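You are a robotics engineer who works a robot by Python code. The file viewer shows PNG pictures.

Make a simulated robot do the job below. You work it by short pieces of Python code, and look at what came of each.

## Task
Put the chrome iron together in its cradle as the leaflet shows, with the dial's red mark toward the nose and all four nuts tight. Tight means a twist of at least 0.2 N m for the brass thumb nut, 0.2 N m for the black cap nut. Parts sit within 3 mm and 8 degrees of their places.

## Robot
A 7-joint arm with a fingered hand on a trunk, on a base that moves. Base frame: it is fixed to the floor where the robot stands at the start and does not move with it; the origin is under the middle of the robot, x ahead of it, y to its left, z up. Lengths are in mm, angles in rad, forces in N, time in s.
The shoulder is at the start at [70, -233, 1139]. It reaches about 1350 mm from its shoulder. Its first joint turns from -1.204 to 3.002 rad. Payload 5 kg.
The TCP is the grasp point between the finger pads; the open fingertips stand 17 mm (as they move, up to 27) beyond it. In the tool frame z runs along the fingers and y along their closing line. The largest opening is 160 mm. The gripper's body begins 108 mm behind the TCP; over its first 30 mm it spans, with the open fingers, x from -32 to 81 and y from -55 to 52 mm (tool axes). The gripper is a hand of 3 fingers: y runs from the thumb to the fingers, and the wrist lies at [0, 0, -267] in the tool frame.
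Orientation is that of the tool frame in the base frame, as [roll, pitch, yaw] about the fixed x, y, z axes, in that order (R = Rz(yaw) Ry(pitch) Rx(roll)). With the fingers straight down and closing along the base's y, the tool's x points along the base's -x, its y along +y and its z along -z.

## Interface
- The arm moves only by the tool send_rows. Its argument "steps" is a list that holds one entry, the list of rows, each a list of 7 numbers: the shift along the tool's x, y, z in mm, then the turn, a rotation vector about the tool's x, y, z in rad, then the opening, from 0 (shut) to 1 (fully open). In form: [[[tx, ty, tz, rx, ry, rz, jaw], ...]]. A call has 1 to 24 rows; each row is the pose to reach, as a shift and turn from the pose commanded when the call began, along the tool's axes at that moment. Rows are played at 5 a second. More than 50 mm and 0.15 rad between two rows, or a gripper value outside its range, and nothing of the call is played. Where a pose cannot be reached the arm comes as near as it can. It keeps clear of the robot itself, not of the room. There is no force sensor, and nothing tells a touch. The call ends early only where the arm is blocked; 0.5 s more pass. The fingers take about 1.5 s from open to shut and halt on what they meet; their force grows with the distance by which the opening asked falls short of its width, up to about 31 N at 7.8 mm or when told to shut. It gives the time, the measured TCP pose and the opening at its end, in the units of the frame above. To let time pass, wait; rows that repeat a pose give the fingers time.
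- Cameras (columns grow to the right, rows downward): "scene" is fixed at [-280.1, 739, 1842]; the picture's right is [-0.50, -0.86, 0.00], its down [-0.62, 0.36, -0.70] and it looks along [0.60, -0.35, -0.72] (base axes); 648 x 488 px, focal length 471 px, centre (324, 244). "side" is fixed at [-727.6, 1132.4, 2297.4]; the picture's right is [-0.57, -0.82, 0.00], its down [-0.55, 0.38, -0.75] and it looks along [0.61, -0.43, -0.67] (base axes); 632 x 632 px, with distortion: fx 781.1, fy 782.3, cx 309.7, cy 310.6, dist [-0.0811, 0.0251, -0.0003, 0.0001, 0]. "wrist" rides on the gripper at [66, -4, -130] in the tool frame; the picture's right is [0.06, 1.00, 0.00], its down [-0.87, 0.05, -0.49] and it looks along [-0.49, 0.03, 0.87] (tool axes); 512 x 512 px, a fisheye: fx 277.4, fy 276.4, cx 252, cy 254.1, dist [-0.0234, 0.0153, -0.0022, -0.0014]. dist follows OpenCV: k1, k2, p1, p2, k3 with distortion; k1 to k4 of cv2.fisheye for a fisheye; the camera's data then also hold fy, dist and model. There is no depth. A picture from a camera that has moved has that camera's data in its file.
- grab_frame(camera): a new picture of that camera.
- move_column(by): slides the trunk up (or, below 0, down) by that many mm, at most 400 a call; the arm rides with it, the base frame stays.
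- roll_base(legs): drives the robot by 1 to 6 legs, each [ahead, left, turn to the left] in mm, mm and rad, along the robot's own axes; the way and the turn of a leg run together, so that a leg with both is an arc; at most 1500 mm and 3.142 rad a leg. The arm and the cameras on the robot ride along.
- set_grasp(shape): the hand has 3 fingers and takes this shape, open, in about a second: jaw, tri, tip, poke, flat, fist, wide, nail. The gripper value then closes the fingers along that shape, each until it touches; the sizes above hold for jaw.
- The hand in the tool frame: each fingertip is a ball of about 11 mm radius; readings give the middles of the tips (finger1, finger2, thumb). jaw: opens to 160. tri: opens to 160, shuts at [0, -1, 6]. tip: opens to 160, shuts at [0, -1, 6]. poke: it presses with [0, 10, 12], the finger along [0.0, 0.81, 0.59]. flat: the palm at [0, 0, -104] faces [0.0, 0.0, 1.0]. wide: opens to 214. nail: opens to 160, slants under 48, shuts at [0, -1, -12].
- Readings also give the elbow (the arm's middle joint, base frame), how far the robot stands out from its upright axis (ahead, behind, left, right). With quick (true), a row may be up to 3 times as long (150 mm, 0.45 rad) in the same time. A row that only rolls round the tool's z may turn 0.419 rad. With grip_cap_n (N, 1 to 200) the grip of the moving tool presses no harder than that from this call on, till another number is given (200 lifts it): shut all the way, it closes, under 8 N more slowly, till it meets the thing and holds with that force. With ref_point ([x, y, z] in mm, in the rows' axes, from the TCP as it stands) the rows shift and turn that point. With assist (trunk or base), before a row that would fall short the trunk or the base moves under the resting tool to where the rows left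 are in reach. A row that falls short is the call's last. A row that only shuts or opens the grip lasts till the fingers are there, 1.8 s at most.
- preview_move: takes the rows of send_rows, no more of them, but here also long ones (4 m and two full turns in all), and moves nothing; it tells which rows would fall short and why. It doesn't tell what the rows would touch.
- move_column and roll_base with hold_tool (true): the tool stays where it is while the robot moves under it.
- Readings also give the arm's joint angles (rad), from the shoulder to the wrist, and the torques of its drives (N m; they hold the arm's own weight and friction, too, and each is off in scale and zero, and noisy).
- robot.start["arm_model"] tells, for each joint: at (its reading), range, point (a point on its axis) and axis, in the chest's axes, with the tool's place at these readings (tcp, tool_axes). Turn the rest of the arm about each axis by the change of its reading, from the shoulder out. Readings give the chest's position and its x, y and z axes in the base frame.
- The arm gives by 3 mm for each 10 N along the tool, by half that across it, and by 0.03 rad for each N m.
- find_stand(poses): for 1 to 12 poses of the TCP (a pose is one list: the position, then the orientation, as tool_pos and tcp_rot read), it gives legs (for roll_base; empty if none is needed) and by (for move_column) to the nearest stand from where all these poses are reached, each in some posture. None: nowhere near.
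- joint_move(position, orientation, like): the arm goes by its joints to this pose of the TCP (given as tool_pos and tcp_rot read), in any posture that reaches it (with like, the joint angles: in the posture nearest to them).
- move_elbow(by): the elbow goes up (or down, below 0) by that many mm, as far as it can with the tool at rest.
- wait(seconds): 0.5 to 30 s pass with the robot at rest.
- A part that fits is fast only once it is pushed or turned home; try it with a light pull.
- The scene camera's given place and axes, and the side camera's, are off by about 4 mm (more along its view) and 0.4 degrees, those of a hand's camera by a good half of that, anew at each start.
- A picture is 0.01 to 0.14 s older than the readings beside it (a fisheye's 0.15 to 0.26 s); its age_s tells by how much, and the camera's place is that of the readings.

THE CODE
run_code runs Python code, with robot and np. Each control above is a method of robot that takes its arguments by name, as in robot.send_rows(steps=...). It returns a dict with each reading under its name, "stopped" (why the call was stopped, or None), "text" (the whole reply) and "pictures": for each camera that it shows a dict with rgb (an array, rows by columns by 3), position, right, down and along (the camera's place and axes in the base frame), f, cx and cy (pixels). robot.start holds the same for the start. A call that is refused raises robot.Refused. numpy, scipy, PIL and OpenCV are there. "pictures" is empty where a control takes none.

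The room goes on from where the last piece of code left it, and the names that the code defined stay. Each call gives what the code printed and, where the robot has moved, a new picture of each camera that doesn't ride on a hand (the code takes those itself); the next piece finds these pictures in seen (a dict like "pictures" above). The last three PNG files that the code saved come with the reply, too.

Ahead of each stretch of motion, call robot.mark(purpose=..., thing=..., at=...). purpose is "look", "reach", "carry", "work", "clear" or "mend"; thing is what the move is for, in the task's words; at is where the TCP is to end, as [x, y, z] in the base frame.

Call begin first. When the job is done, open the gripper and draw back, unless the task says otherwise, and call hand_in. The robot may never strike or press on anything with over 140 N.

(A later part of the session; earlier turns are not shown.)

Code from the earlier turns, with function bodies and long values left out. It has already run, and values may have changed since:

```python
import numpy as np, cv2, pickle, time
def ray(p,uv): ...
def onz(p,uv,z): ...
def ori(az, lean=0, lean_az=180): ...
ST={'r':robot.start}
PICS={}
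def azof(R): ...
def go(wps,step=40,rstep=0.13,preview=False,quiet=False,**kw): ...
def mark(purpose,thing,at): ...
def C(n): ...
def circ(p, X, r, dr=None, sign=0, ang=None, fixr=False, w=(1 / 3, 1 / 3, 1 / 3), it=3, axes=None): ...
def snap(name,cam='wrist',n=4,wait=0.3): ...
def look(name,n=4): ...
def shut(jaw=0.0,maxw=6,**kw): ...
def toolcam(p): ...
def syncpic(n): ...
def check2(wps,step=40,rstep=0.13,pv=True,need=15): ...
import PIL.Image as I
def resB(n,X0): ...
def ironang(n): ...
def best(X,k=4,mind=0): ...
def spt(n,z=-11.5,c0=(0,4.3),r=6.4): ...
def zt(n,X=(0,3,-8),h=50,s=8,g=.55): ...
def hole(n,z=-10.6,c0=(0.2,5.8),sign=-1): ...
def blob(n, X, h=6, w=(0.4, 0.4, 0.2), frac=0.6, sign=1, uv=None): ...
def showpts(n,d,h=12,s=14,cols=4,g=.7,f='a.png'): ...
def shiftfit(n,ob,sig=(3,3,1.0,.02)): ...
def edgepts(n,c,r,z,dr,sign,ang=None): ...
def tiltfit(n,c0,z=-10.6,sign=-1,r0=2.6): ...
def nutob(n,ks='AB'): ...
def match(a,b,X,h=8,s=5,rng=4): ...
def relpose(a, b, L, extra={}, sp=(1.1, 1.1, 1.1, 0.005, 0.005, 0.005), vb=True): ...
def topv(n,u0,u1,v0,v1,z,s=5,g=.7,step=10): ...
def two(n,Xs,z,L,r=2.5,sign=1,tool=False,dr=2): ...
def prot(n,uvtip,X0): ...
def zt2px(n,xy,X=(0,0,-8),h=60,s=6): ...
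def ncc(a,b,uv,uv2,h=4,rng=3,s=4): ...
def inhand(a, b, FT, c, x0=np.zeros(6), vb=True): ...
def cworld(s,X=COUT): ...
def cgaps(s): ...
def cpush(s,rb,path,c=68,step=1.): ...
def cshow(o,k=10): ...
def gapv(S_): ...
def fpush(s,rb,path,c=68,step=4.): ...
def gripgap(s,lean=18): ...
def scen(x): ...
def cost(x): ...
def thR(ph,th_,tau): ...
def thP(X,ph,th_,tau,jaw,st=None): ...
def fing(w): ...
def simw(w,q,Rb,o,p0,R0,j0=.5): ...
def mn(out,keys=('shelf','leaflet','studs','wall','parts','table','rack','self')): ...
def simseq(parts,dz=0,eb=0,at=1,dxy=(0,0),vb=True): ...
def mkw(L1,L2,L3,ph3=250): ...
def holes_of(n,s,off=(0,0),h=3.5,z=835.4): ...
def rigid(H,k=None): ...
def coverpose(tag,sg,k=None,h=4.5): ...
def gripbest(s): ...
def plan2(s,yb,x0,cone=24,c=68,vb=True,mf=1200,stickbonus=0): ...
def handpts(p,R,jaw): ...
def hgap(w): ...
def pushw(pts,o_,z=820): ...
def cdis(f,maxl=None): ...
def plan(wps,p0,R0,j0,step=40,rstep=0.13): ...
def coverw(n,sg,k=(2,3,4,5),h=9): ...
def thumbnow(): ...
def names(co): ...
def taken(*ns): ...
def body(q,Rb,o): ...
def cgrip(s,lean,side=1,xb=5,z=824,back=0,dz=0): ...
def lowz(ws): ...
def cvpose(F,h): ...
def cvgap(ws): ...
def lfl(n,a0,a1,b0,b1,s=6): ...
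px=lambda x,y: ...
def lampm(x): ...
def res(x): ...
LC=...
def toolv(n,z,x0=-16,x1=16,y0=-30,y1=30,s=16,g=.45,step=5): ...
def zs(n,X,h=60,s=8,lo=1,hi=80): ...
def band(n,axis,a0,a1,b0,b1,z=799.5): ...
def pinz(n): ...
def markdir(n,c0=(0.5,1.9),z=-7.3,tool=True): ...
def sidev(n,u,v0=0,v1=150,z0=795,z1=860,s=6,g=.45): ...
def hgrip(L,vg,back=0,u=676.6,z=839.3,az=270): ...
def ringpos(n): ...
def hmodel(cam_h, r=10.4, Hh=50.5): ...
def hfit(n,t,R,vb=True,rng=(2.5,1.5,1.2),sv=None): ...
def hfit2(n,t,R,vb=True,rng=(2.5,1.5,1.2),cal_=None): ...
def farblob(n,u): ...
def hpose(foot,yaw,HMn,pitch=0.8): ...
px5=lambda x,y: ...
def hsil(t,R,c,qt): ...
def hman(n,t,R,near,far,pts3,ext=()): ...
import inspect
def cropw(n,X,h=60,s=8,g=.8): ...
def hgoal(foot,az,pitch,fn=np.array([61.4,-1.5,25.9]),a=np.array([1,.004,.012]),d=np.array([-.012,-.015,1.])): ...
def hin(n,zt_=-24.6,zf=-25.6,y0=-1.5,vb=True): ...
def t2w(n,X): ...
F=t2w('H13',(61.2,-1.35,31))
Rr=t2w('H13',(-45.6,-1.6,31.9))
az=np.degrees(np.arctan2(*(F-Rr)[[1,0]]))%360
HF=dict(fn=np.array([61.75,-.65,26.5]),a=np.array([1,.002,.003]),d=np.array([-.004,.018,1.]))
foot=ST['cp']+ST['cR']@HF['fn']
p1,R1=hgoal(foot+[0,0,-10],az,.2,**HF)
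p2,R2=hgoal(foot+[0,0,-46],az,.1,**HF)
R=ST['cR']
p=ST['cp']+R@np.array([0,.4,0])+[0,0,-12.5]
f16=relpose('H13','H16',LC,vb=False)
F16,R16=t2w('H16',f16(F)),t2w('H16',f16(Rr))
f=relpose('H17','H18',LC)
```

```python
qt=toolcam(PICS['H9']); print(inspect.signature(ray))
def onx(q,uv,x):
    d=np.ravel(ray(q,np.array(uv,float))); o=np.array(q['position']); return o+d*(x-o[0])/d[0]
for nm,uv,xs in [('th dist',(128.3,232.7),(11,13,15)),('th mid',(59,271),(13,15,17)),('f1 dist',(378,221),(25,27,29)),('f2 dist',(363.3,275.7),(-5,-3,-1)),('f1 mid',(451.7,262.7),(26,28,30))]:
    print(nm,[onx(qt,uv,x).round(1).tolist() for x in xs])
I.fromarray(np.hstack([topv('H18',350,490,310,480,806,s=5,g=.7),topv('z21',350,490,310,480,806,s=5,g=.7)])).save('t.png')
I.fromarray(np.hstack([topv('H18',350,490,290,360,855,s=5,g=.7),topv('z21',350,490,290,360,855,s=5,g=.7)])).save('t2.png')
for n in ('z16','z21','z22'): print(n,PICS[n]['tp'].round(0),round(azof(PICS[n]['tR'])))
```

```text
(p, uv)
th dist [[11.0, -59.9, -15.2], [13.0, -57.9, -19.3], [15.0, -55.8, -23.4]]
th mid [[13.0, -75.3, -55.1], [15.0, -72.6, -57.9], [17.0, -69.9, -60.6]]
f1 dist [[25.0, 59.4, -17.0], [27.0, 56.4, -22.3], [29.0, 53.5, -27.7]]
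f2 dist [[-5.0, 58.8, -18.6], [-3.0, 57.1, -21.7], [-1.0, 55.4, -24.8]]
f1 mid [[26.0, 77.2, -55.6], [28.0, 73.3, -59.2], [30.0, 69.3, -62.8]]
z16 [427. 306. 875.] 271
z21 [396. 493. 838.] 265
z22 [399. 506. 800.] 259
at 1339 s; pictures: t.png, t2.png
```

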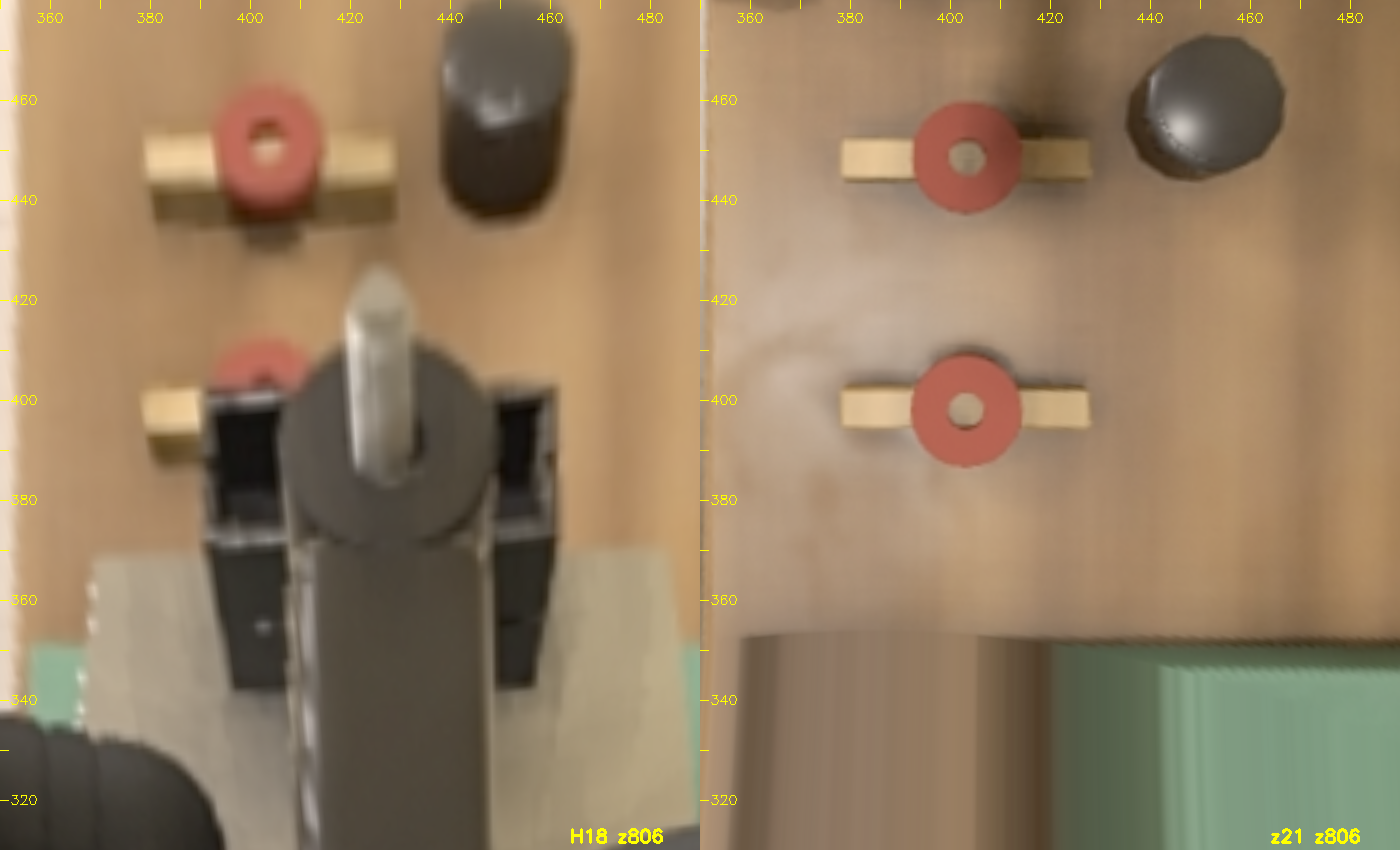

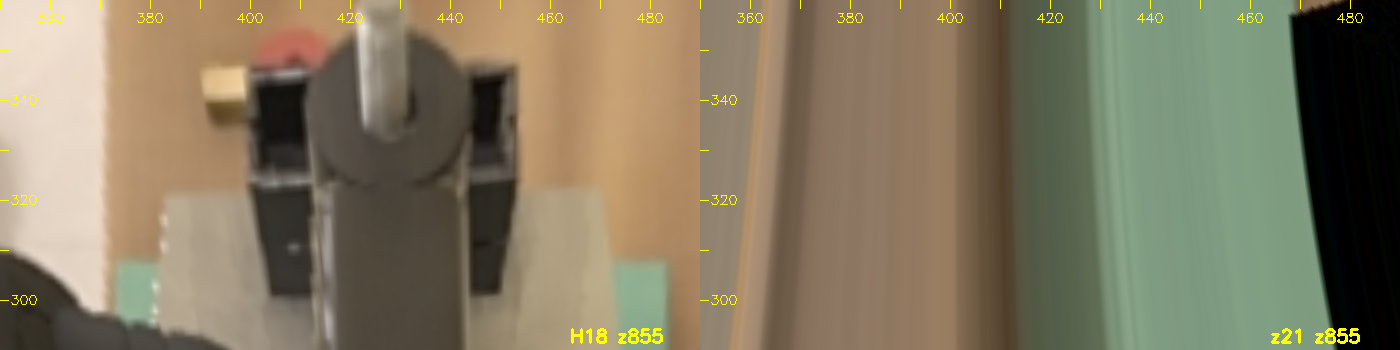

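```python
p0,R0=ST['cp'].copy(),ST['cR'].copy()
wps=[(p0+[0,0,45],R0,.22,22),(np.array([424,250,950.]),ori(278),.22,25),(np.array([408,400,945.]),ori(340),.15,30),(np.array([403.4,451.5,885.]),ori(360),.15,25)]
if check2(wps):
    mark('reach','red washer',[403.4,451.5,800])
    go(wps); look('W0')
    print(ST['r']['opening'],ST['r']['fingertips'])
    I.fromarray(PICS['W0']['rgb'].astype(np.uint8)).resize((1024,1024),I.BICUBIC).save('w.png')
    I.fromarray(topv('W0',360,480,370,480,807,s=8,g=.7)).save('t.png')
    snap('W0s','scene',wait=0); snap('W0d','side',wait=0)
    I.fromarray(np.hstack([cropw('W0s',(428,230,870),50,7),cropw('W0d',(428,230,870),50,7)])).save('s.png')
```

```text
sim q [-0.52  2.18  0.05  2.22 -0.84  0.12 -1.11] elb [ 471.  132. 1522.] err 0.0 {'shelf': 66, 'studs': 69, 'leaflet': 73} margin 0.12 j4
18 rows: every row is in reach
t 1343.1 p [402.13 452.18 884.9 ] az 0.11 z [-0.001, -0.003, -1.0] open 23.6 stop None
   q [-0.529, 2.166, 0.068, 2.224, -0.855, 0.103, -1.112] elb [ 467.  130. 1524.] chest z 1269.5 tq [28.22, 30.4, 12.43, -3.98, -0.01, -0.11, 0.17]
   meas-cmd [-1.27  0.68 -0.1 ] [-0.15  0.06  0.11]
23.7 [[15.1, 22.8, -10.7], [-14.7, 22.9, -11.7], [-0.1, -24.4, -13.2]]
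at 1344 s; pictures: scene, side, w.png, t.png, s.png
```

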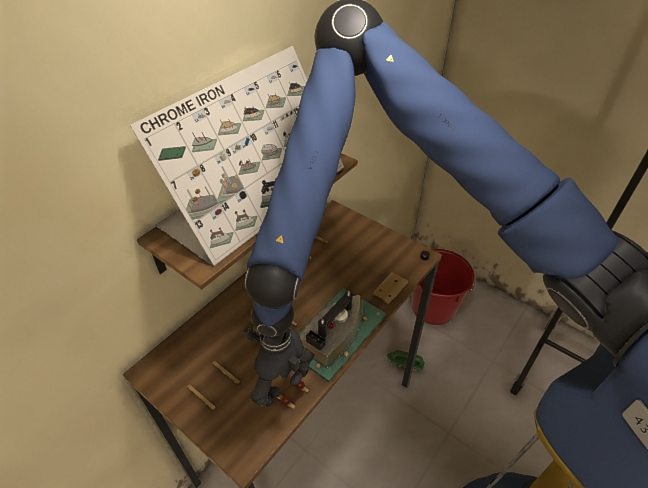

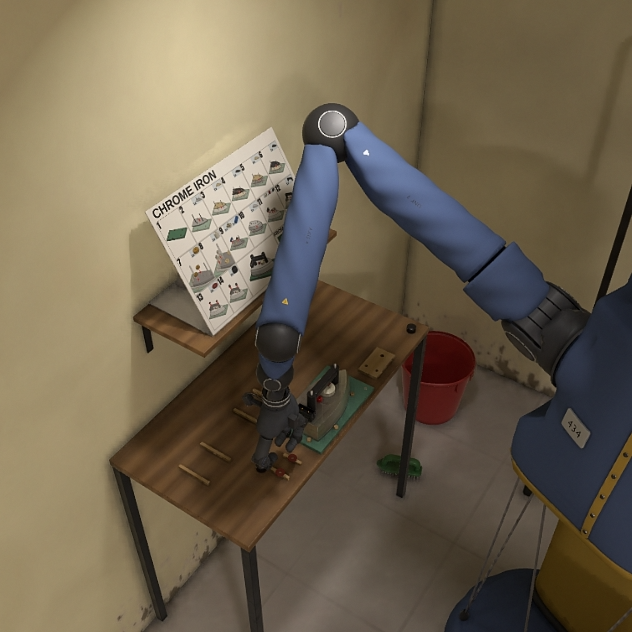

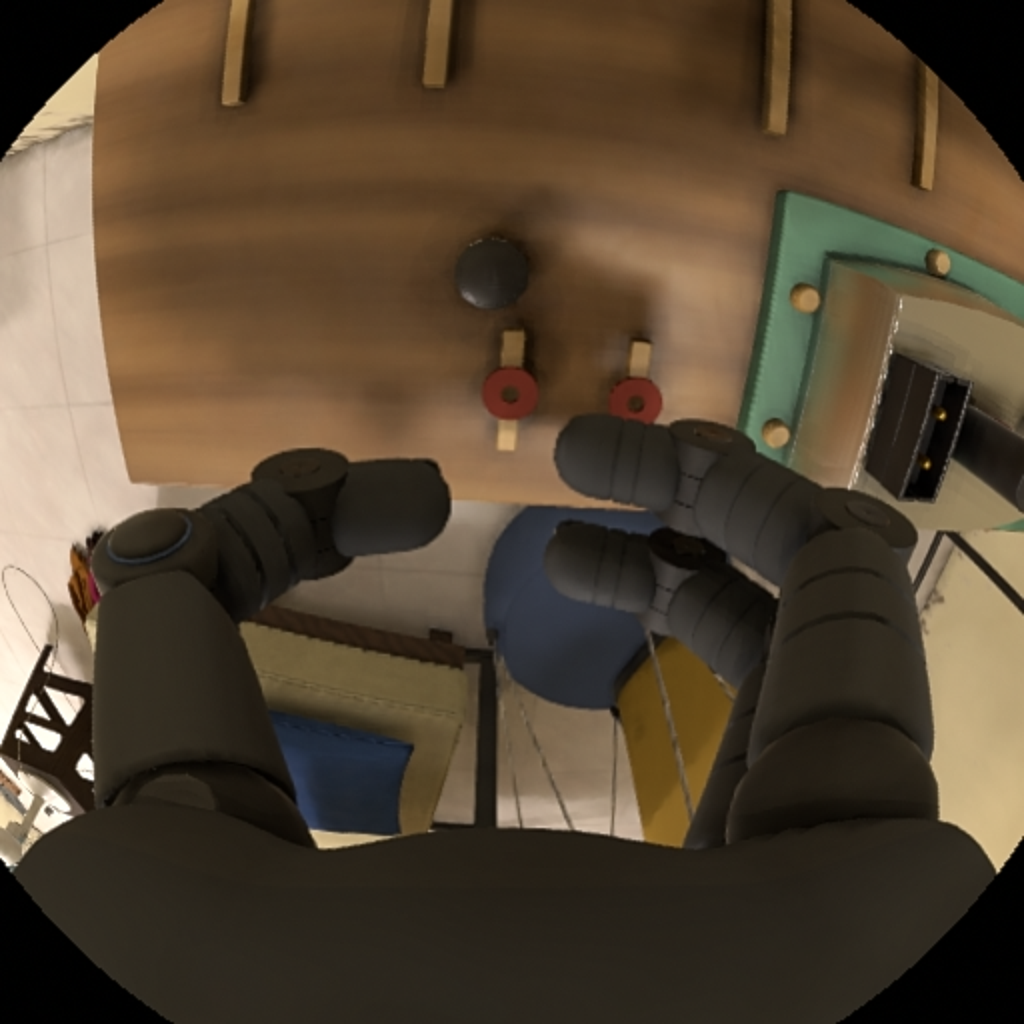

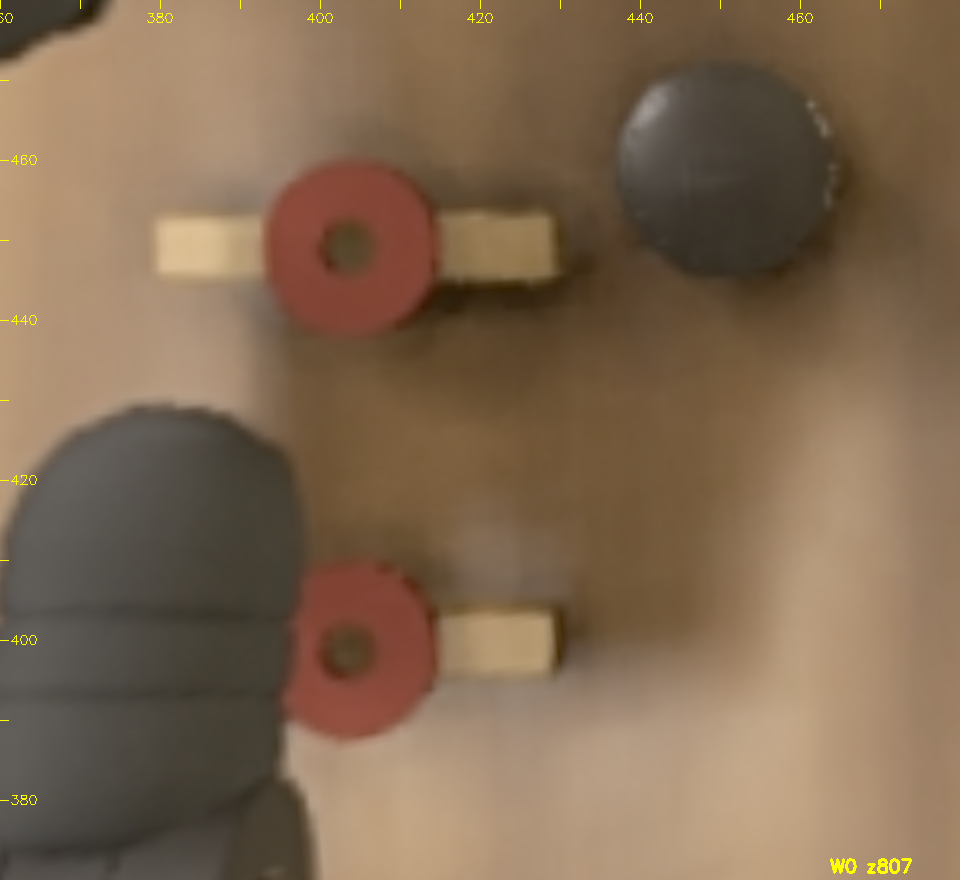

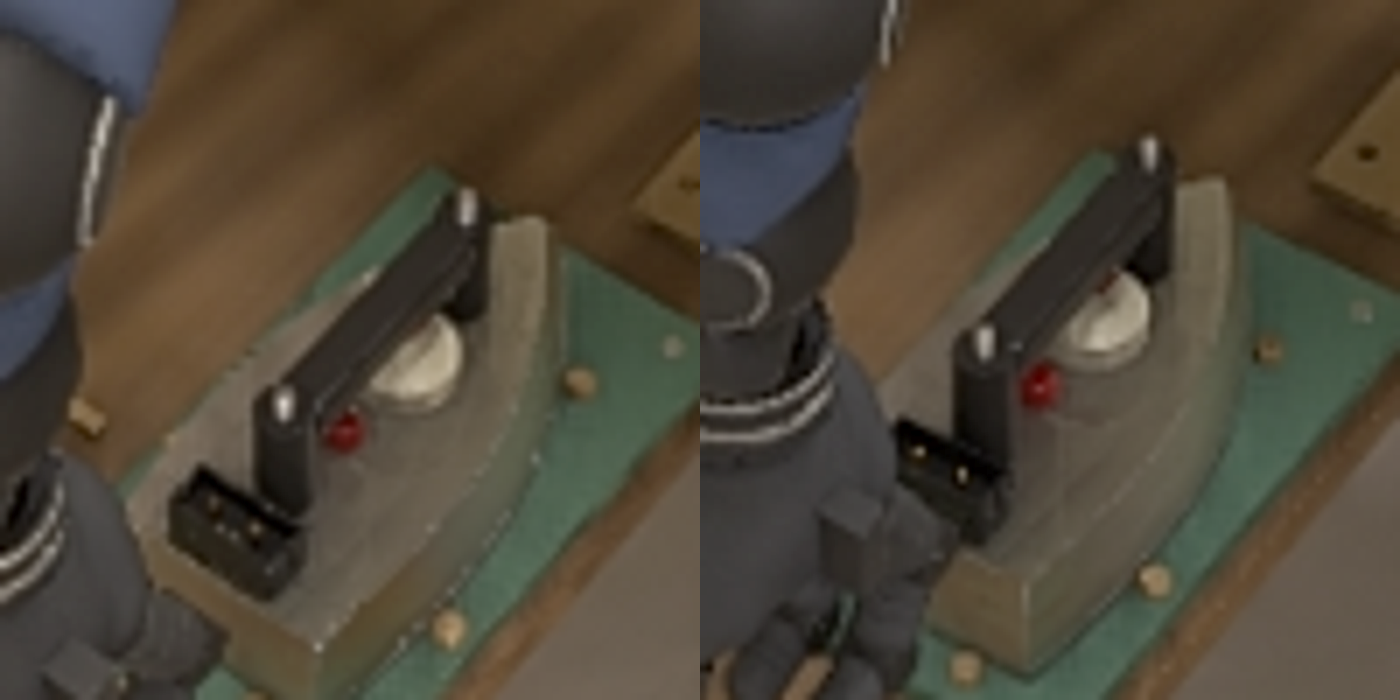

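```python
def wash(n,X,r=11,tool=False,ang=None):
    q=toolcam(PICS[n]) if tool else C(n)
    ang=np.linspace(0,360,60,endpoint=False) if ang is None else ang
    c,rr,e=circ(q,np.array(X,float),r,2.,-1,ang,False,(1,-1.6,0)); c,rr,e=circ(q,np.array(c),rr,1.,-1,ang,False,(1,-1.6,0))
    c2,r2,e2=circ(q,np.array(c),3.4,1.2,1,np.linspace(0,360,40,endpoint=False),False,(1,-1.6,0))
    print(n,'rim',np.round(c,2),round(rr,2),round(e,2),'hole',np.round(c2,2),round(r2,2),round(e2,2)); return np.array(c),np.array(c2)
for n in ('W0','z21','z22','H18'): wash(n,(403.7,449,808))
syncpic('W0')
Wc=wash('W0',(404,449,808))[0]
R=ori(360.); p=np.array([Wc[0],Wc[1]+2.8,804.])
go([(p+[0,0,20],R,.15,25),(p,R,.15,8)]); look('W1')
LW=[(451,458,812,16),(404,449,808,13),(428,449.3,805.5,6),(524,485,805,10),(524,564,805,10),(524,353,805,7),(499,348,810,6),(428,399.4,805.5,6)]
f=relpose('W0','W1',LW); print(f(Wc),f([404,449,799.5]))
wash('W1',f(Wc),tool=True)
I.fromarray(zt('W1',(0,3,-4),70,7)).save('z.png')
```

```text
W0 rim [404.26 448.93 808.  ] 11.23 0.1 hole [404.31 449.08 808.  ] 3.03 0.11
z21 rim [403.22 448.34 808.  ] 11.03 0.07 hole [403.19 448.17 808.  ] 3.4 0.09
z22 rim [404.01 449.08 808.  ] 10.91 0.02 hole [403.91 448.98 808.  ] 3.36 0.05
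H18 rim [403.77 448.19 808.  ] 11.47 0.21 hole [403.75 447.36 808.  ] 2.51 0.09
W0 rim [404.26 448.93 808.  ] 11.23 0.1 hole [404.31 449.08 808.  ] 3.03 0.11
t 1345.2 p [404.06 451.33 802.4 ] az 0.06 z [-0.001, -0.001, -1.0] open 23.7 stop None
   q [-0.731, 2.149, 0.108, 2.171, -0.766, -0.007, -1.134] elb [ 488.  168. 1476.] chest z 1269.5 tq [31.6, 26.48, 11.75, -2.0, 0.08, -0.07, 0.15]
   meas-cmd [-0.2 -0.4 -1.6] [-0.03  0.06  0.06]
dp [1.36 0.09 1.02] [ 0.22  0.12 -0.06] res [[0.4, -0.3], [-0.7, -0.2], [-0.1, -0.3], [-0.6, -0.2], [-0.0, 0.5], [2.4, 4.1]] [0.82, 0.92, 0.95, 0.94, 0.96, 0.71]
[-0.88  3.13 -4.19] [-1.11  3.08  4.31]
W1 rim [-1.18  3.41 -4.19] 11.43 0.07 hole [-1.06  3.36 -4.19] 3.01 0.07
at 1346 s; pictures: scene, side, z.png
```

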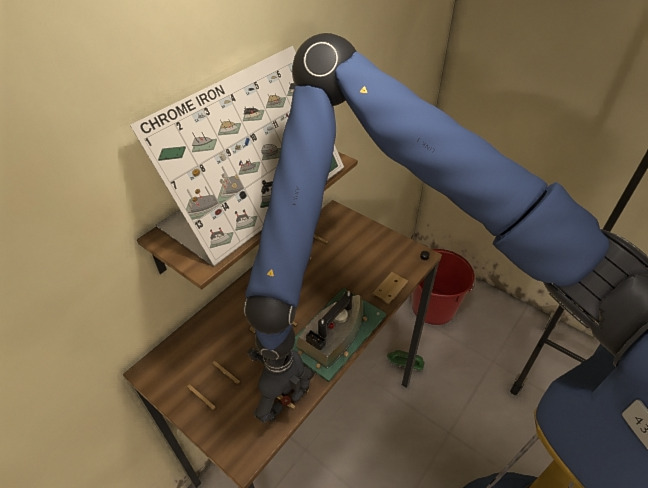

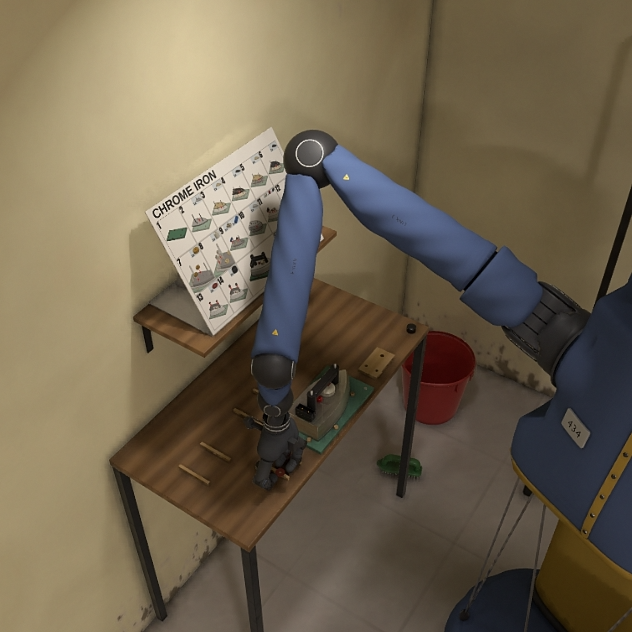

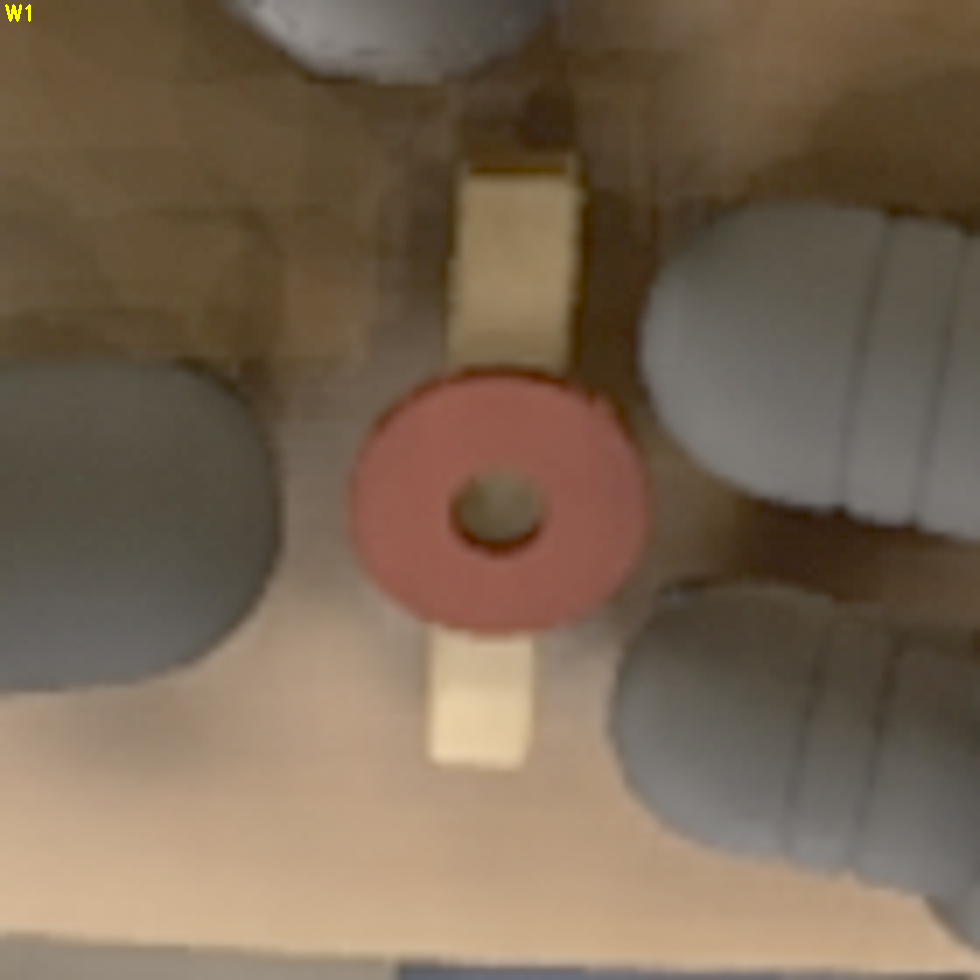

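```python
R=ST['cR']; p=ST['cp']+R@np.array([-1.0,.3,0])+[0,0,-3.9]
go([(p,R,.15,4)]); snap('W2',wait=0.); print(ST['r']['fingertips'])
f=relpose('W0','W2',LW); print(f(Wc),f([404,449,799.5])); wash('W2',f(Wc),tool=True)
shut(0.,grip_cap_n=5); snap('W3',wait=0)
wash('W3',f(Wc),tool=True)
I.fromarray(np.hstack([zt('W2',(0,3,-6),55,7),zt('W3',(0,3,-6),55,7)])).save('z.png')
```

```text
t 1346.4 p [403.91 451.49 800.3 ] az 0.06 z [-0.001, -0.003, -1.0] open 23.7 stop None
   q [-0.74, 2.152, 0.112, 2.169, -0.763, -0.009, -1.133] elb [ 489.  172. 1471.] chest z 1269.5 tq [30.8, 26.7, 11.21, -1.47, -0.13, -0.02, 0.13]
   meas-cmd [0.65 0.07 0.2 ] [-0.15  0.06  0.06]
[[15.1, 22.8, -10.7], [-14.7, 21.8, -11.9], [-0.1, -24.4, -13.2]]
dp [0.66 0.64 1.42] [ 0.3   0.13 -0.12] res [[0.3, -0.5], [-0.7, -0.0], [-0.1, -0.4], [-0.7, -0.2], [-0.0, 0.4], [3.0, 4.4]] [0.79, 0.93, 0.94, 0.95, 0.95, 0.71]
[-0.33  3.19 -6.29] [-0.56  3.14  2.21]
W2 rim [-0.67  3.53 -6.29] 11.5 0.11 hole [-0.55  3.42 -6.29] 3.04 0.05
   shut [12.4, 11.9, 11.9] [[14.7, 14.9, -11.7], [-14.9, 14.5, -12.6], [-0.3, -18.2, -13.4]] tq [31.97, 26.31, 12.37, -1.78, 0.65, -0.15, 0.18]
W3 rim [-0.85  3.04 -6.29] 11.63 0.14 hole [-0.76  2.66 -6.29] 3.08 0.04
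at 1349 s; pictures: scene, side, z.png
```

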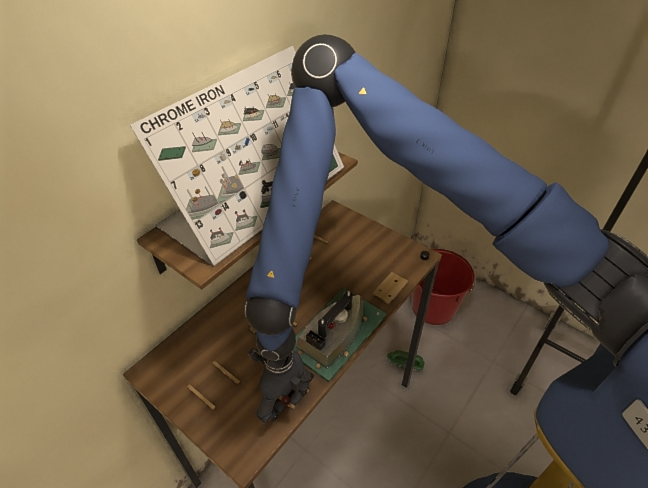

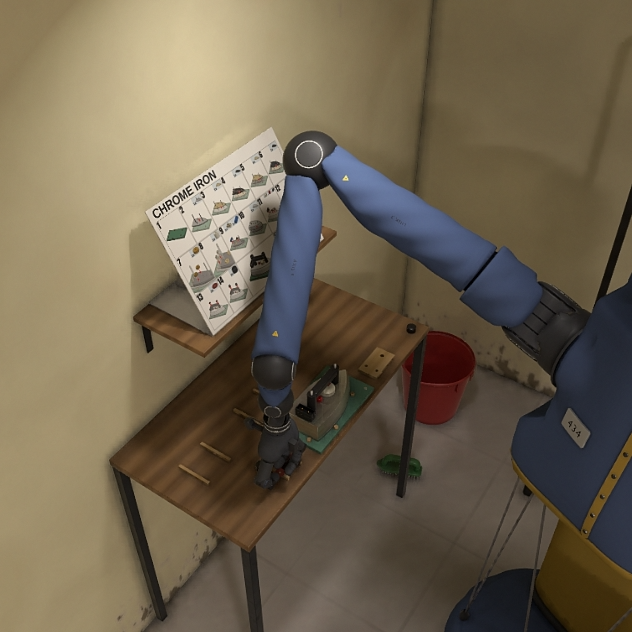

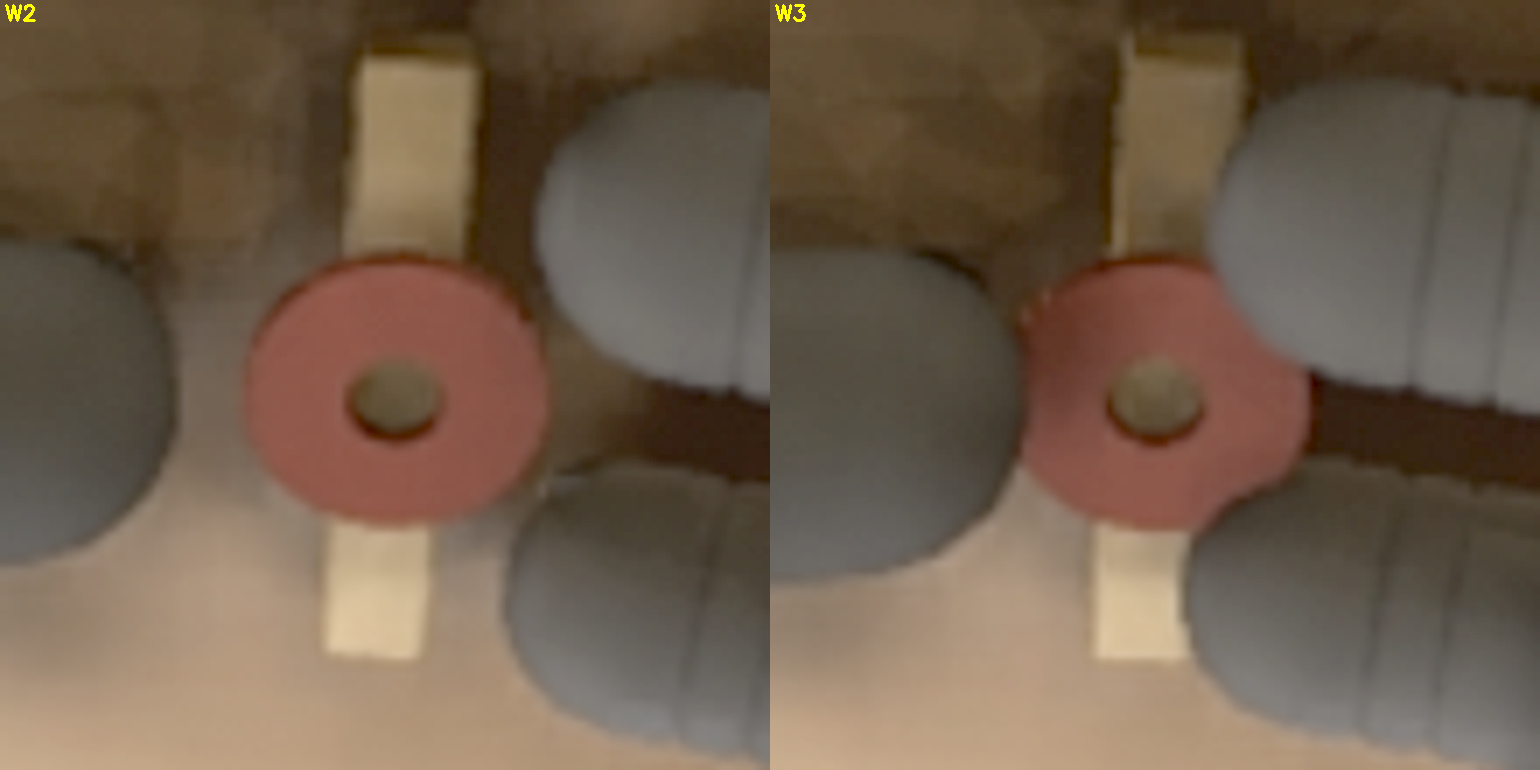

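```python
mark('carry','red washer',[428,176,908])
R=ST['cR']; p=ST['cp'].copy()
go([(p+[0,0,8],R,0.,4),(p+[0,0,24],R,0.,8)]); look('W4')
print(ST['r']['opening'],ST['r']['fingertips'])
wash('W4',(-.7,2.7,-6.3),tool=True)
I.fromarray(np.hstack([zt('W3',(0,3,-6),55,7),zt('W4',(0,3,-6),55,7)])).save('z.png')
```

```text
t 1350.0 p [404.26 451.57 822.5 ] az 0.06 z [-0.001, -0.001, -1.0] open 11.7 stop None
   q [-0.679, 2.149, 0.096, 2.187, -0.789, 0.016, -1.127] elb [ 483.  160. 1487.] chest z 1269.5 tq [29.84, 27.83, 11.89, -2.5, -0.04, 0.06, 0.14]
   meas-cmd [ 1.    0.14 -1.6 ] [-0.03  0.06  0.06]
11.7 [[14.7, 14.9, -11.7], [-14.9, 14.5, -12.6], [0.5, -18.9, -14.4]]
W4 rim [-0.71  2.44 -6.3 ] 11.29 0.15 hole [-0.64  2.11 -6.3 ] 3.08 0.1
at 1350 s; pictures: scene, side, z.png
```

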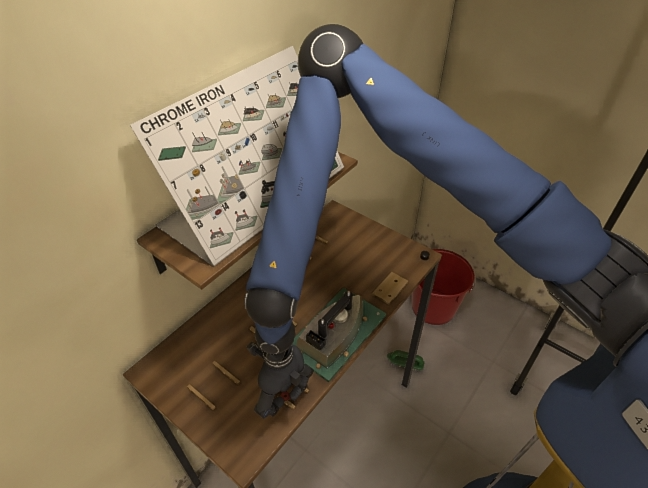

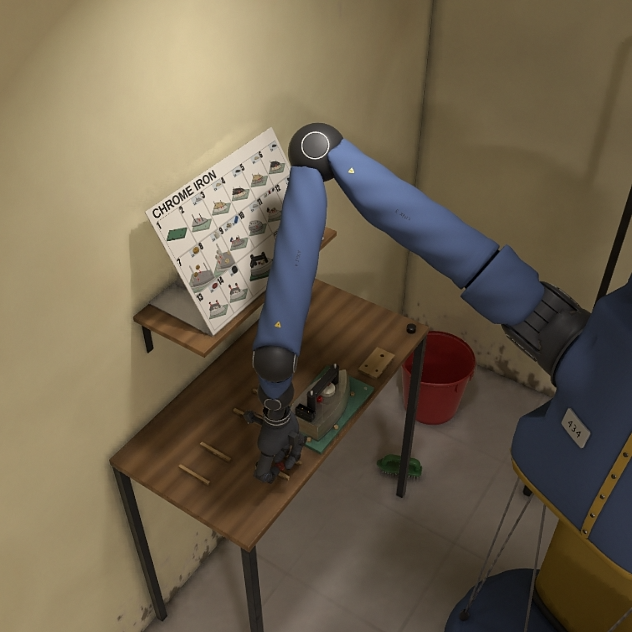

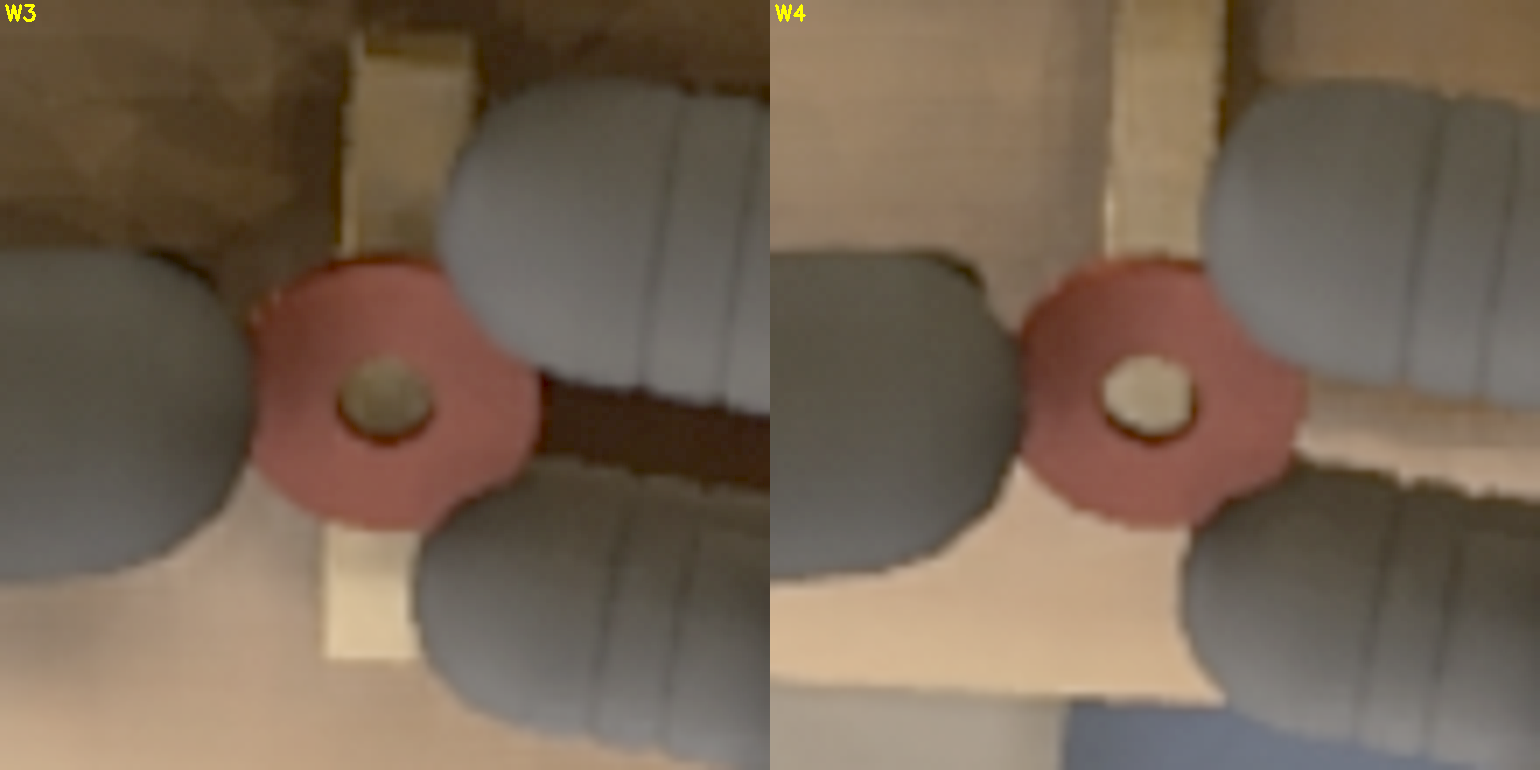

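```python
R=ori(360.); p=ST['cp'].copy()
SR=np.array([427.6,280.4,919.5]); SF=np.array([428.5,173.7,919.5])
tgt=SR+[0,0,42]-R@np.array([-.7,2.2,0])
wps=[(np.array([406,440,880.]),R,0.,20),(np.array([414,385,945.]),R,0.,25),(tgt,R,0.,22)]
if check2(wps):
    go(wps); look('W5')
    print(ST['r']['opening'],ST['r']['fingertips'])
    wash('W5',(-.7,2.2,-6.3),tool=True)
    I.fromarray(np.hstack([zt('W4',(6,3,-6),55,7),zt('W5',(6,3,-6),55,7)])).save('z.png')
    I.fromarray(PICS['W5']['rgb'].astype(np.uint8)).resize((1024,1024),I.BICUBIC).save('w.png')
```

```text
sim q [ 0.16  2.19 -0.57  2.36 -0.89  0.19 -1.36] elb [ 393.  -63. 1574.] err 0.0 {'shelf': 41, 'leaflet': 46} margin 0.15 j4
12 rows: every row is in reach
t 1353.4 p [429.32 284.18 960.3 ] az 0.06 z [-0.001, -0.001, -1.0] open 0.1 stop None
   q [0.154, 2.185, -0.557, 2.358, -0.897, 0.187, -1.356] elb [ 388.  -62. 1579.] chest z 1269.1 tq [11.93, 38.92, 12.37, -4.25, -0.14, 0.01, 0.3]
   meas-cmd [ 1.02  1.58 -1.2 ] [-0.03  0.06  0.06]
0.1 [[15.0, 5.5, -11.8], [-14.0, 5.8, -11.9], [0.2, -9.7, -14.3]]
W5 rim [-2.22  2.21 -6.3 ] 10.56 0.24 hole [-1.69  4.4  -6.3 ] 3.68 0.12
at 1354 s; pictures: scene, side, z.png, w.png
```

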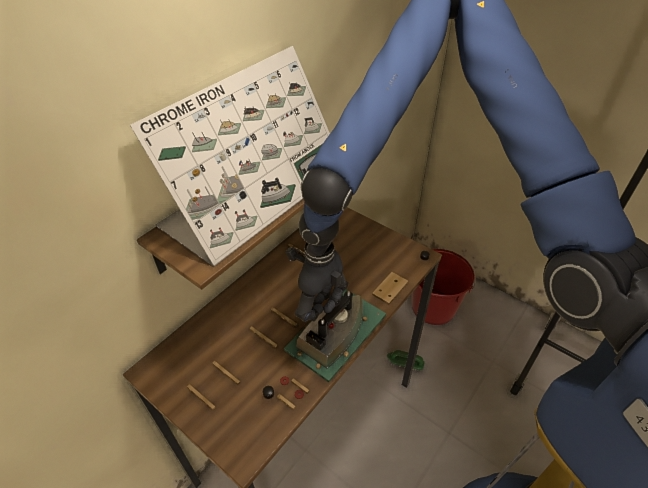

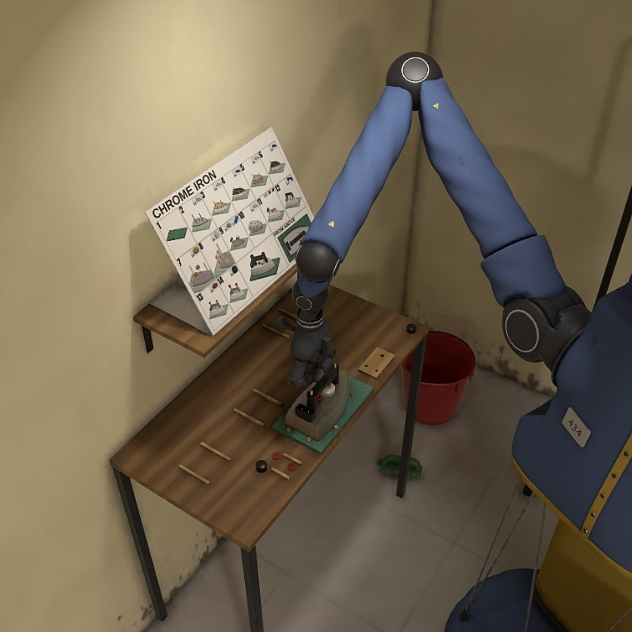

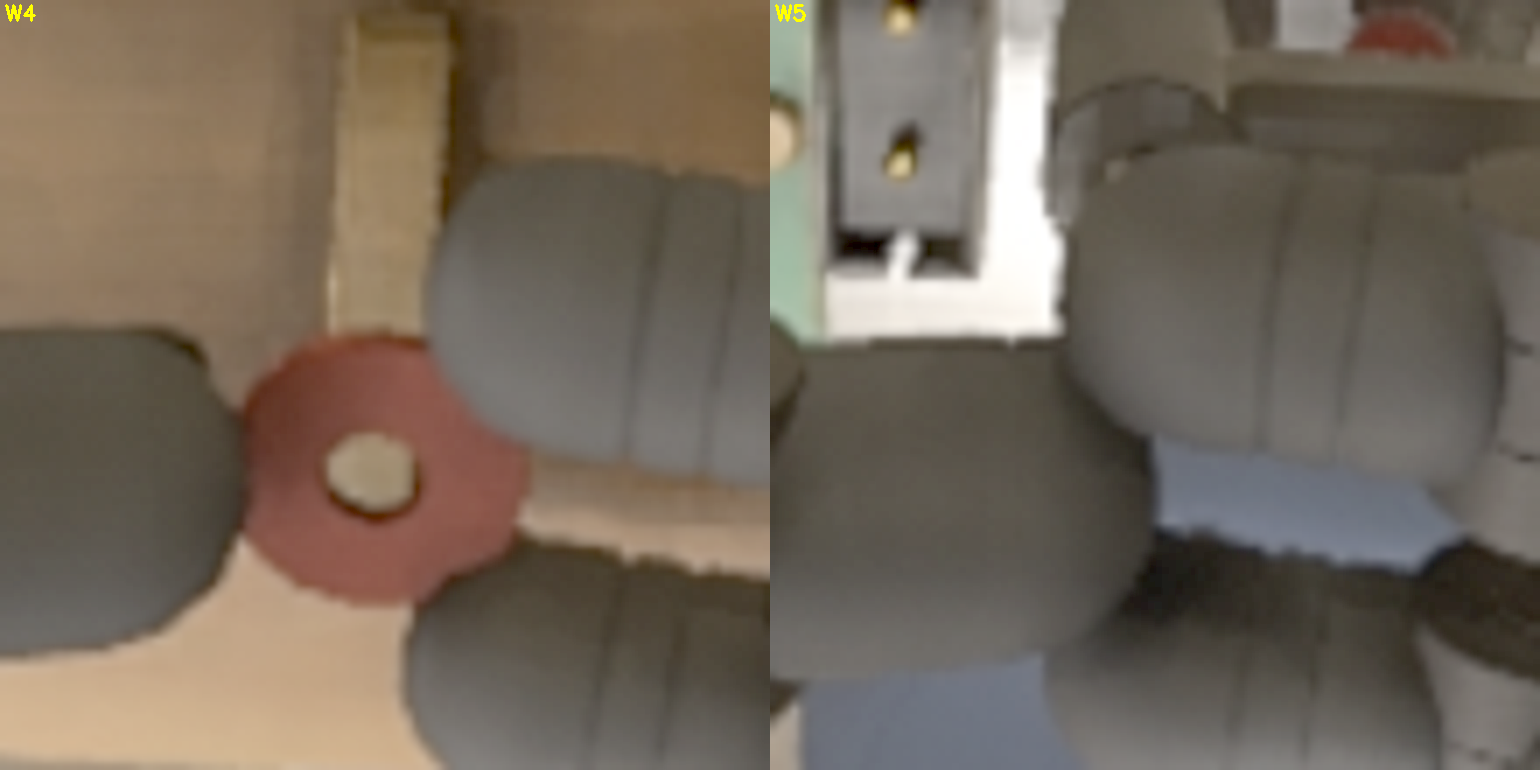

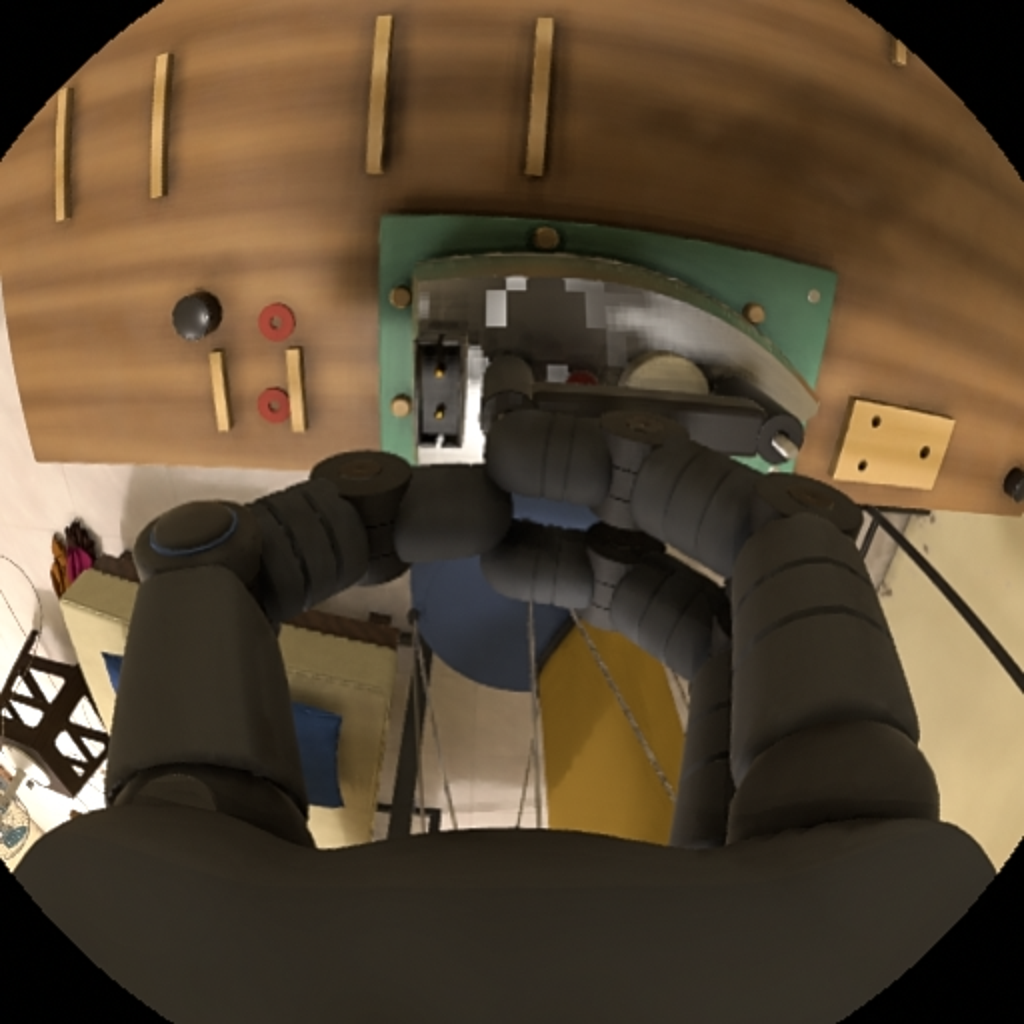

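```python
I.fromarray(topv('W5',350,490,340,490,801,s=6,g=.7)).save('t.png')
print(len(PICS)); print(list(PICS.keys()))
print({k:v for k,v in PICS['W5'].items() if k!='rgb'})
```

```text
459
['S0', 'D0', 'W0', 'L1', 'L2', 'L3', 'L4', 'L5', 'L6', 'L7', 'L7b', 'A1', 'A1b', 'A2', 'A3', 'A4', 'A5', 'A6', 'A7', 'A8', 'A9', 'A10', 'B1', 'B2', 'B3', 'B4', 'B5', 'B6', 'B7', 'B8', 'L4c', 'L5c', 'L6c', 'L7c', 'M1', 'M2', 'M3', 'M4', 'N1', 'M5', 'M6', 'M7', 'M8', 'M9', 'Snow', 'M10', 'n0', 's0', 'd0', 'n1', 'n2', 'n3', 'n4', 'n5', 'n6', 'n7', 'n8', 'n9', 'n10', 'n11', 'n12', 'n13', 'r0', 'r1', 'e0', 'e1', 'e2', 'e3', 'e4', 'e5', 'e6', 'e7', 'e8', 'e9', 'e10', 'e11', 'e12', 'e13', 'e14', 'm0', 'm1', 'm2', 'm3', 'm4', 'm5', 'm6', 'm7', 'm8', 'm9', 'm10', 'm11', 'm12', 'm13', 'm14', 'p0', 'p1', 'p2', 'p3', 'p4', 'p5', 'p6', 'p7', 'p8', 'p9', 'f0', 'fs0', 'fd0', 'f1', 'f2', 'f3', 'f4', 'f5', 'f6', 'f7', 'f8', 'f9', 'g0', 'gs', 'gd', 'g1', 'g2', 'g3', 'g4', 'g5', 'g6', 'g7', 'g8', 'g9', 'h0', 'h1', 'h2', 'h3', 'h4', 'h5', 'h6', 'h7', 'h8', 'h9', 'h10', 'h11', 'h12', 'h13', 'h14', 'h15', 'h16', 'h17', 'k0', 'k1', 'k2', 'k3', 'sk3', 'dk3', 'k4', 'k5', 'k6', 'k7', 'k8', 'k9', 'k10', 'k11', 'k12', 'k13', 'k14', 'k15', 'k16', 'k17', 'k18', 'k19', 'k20', 'k21', 'k22', 'k23', 'k24', 'k25', 'k26', 'k27', 'k28', 's28', 'd28', 'k29', 'k30', 'k31', 'k32', 'k33', 'k34', 'k35', 'k36', 'k37', 'k38', 'k39', 'k40', 'k41', 'k42', 'k43', 'k44', 'k45', 'k46', 'k47', 'k48', 'k49', 'k50', 'k51', 'k52', 'k53', 'k54', 'k55', 'k56', 'k57', 'k58', 'k59', 'k60', 'k61', 'k61b', 'k62', 'k63', 'k64', 'k65', 'k66', 'k67', 'k68', 'k69', 'k70', 'k71', 'k72', 'k73', 'k74', 'k75', 'k76', 'k77', 'k78', 'k79', 'k80', 'k81', 'k82', 'k83', 'k84', 'k85', 'k86', 'k87', 'k88', 'k89', 'k90', 'k91', 'k92', 'k93', 'k94', 'k95',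 'k96', 'k97', 'k98', 'k99', 'k100', 'k101', 'k102', 'k103', 'k104', 'k105', 'k106', 'k107', 'k108', 'k109', 'k110', 'k111', 'k112', 'k113', 'k114', 'k115', 'k116', 'k117', 'k118', 'k119', 'k120', 'k121', 'k122', 'k123', 'k124', 'k125', 'k126', 'k127', 'k128', 'k129', 'k130', 'k131', 'k132', 'k133', 'k134', 'k135', 'k136', 'k137', 'k138', 'k139', 'k140', 'k141', 'k142', 'k143', 'k144', 'k145', 'k146', 'k147', 'k148', 'k149', 'k150', 'k151', 'k152', 'k153', 'k154', 'k155', 'k156', 'k157', 'k158', 'k159', 'k160', 'k161', 'k162', 'k163', 'k164', 'k165', 'k166', 'k167', 'k168', 'k169', 'k170', 'k171', 'k172', 'k173', 'k174', 'k175', 'k176', 'u1', 'u2', 'u3', 'u4', 'u5', 'u6', 'u7', 'v0', 'v1', 'v2', 'v3', 'v4', 'v5', 'v6', 'v7', 'v8', 'v9', 'v10', 'v11', 'v12', 'v13', 'v14', 'w0', 'w1', 'w2', 'w3', 'w4', 'w5', 'w6', 'w7', 'w8', 'x0', 'x1', 'x2', 'x3', 'x4', 'x5', 'x6', 'y0', 'y1', 'y2', 'cs1', 'cd1', 'y2scene', 'y2side', 'y3', 'y3scene', 'y3side', 'y4', 'y5', 'y6', 'y7', 'y8', 'y9', 'y10', 'y11', 'y12', 'y13', 'y14', 'y15', 'y16', 'y16s', 'y17', 'z0', 'z1', 'z2', 'z3', 'z4', 'z5', 'z5s', 'z5d', 'z6', 'z7', 'z8', 'z9', 'z10', 'z11', 'z12', 'z13', 'z14', 'z15', 'z16', 'z17', 'z18', 'z18b', 'z18s', 'z18d', 'z19', 'z20', 'z21', 'z22', 'z23', 'z24', 'z25', 'z26', 'z27', 'z28', 'z29', 'z30', 'H0', 'H1', 'H2', 'H3', 'H4', 'H4s', 'H4d', 'H5', 'H6', 'H7', 'H7s', 'H7d', 'H8', 'H8s', 'H8d', 'H9', 'H10', 'H11', 'H12', 'H13', 'H14', 'H15', 'H16', 'H17', 'H18', 'W0s', 'W0d', 'W1', 'W2', 'W3', 'W4', 'W5']
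{'position': array([ 494.31,  289.97, 1090.  ]), 'right': array([ 0.06, -1.  ,  0.  ]), 'down': array([-0.87, -0.05,  0.49]), 'along': array([-0.49, -0.03, -0.87]), 'f': 277.4, 'cx': 252.0, 'cy': 254.1, 'fy': 276.4, 'dist': array([-0.02,  0.02, -0.  , -0.  ]), 'model': 'fisheye', 'age_s': 0.234, 'tp': array([429.08, 283.84, 960.7 ]), 'tR': array([[ 1.,  0., -0.],
       [ 0., -1., -0.],
       [-0.,  0., -1.]]), 'tips': [[15.0, 5.5, -11.8], [-14.0, 5.8, -11.9], [0.2, -9.7, -14.3]], 'q': [0.154, 2.185, -0.557, 2.358, -0.899, 0.187, -1.354], 'cp': array([428.3, 282.6, 961.5]), 'cR': array([[ 1., -0.,  0.],
       [-0., -1.,  0.],
       [ 0.,  0., -1.]])}
at 1354 s; pictures: t.png
```

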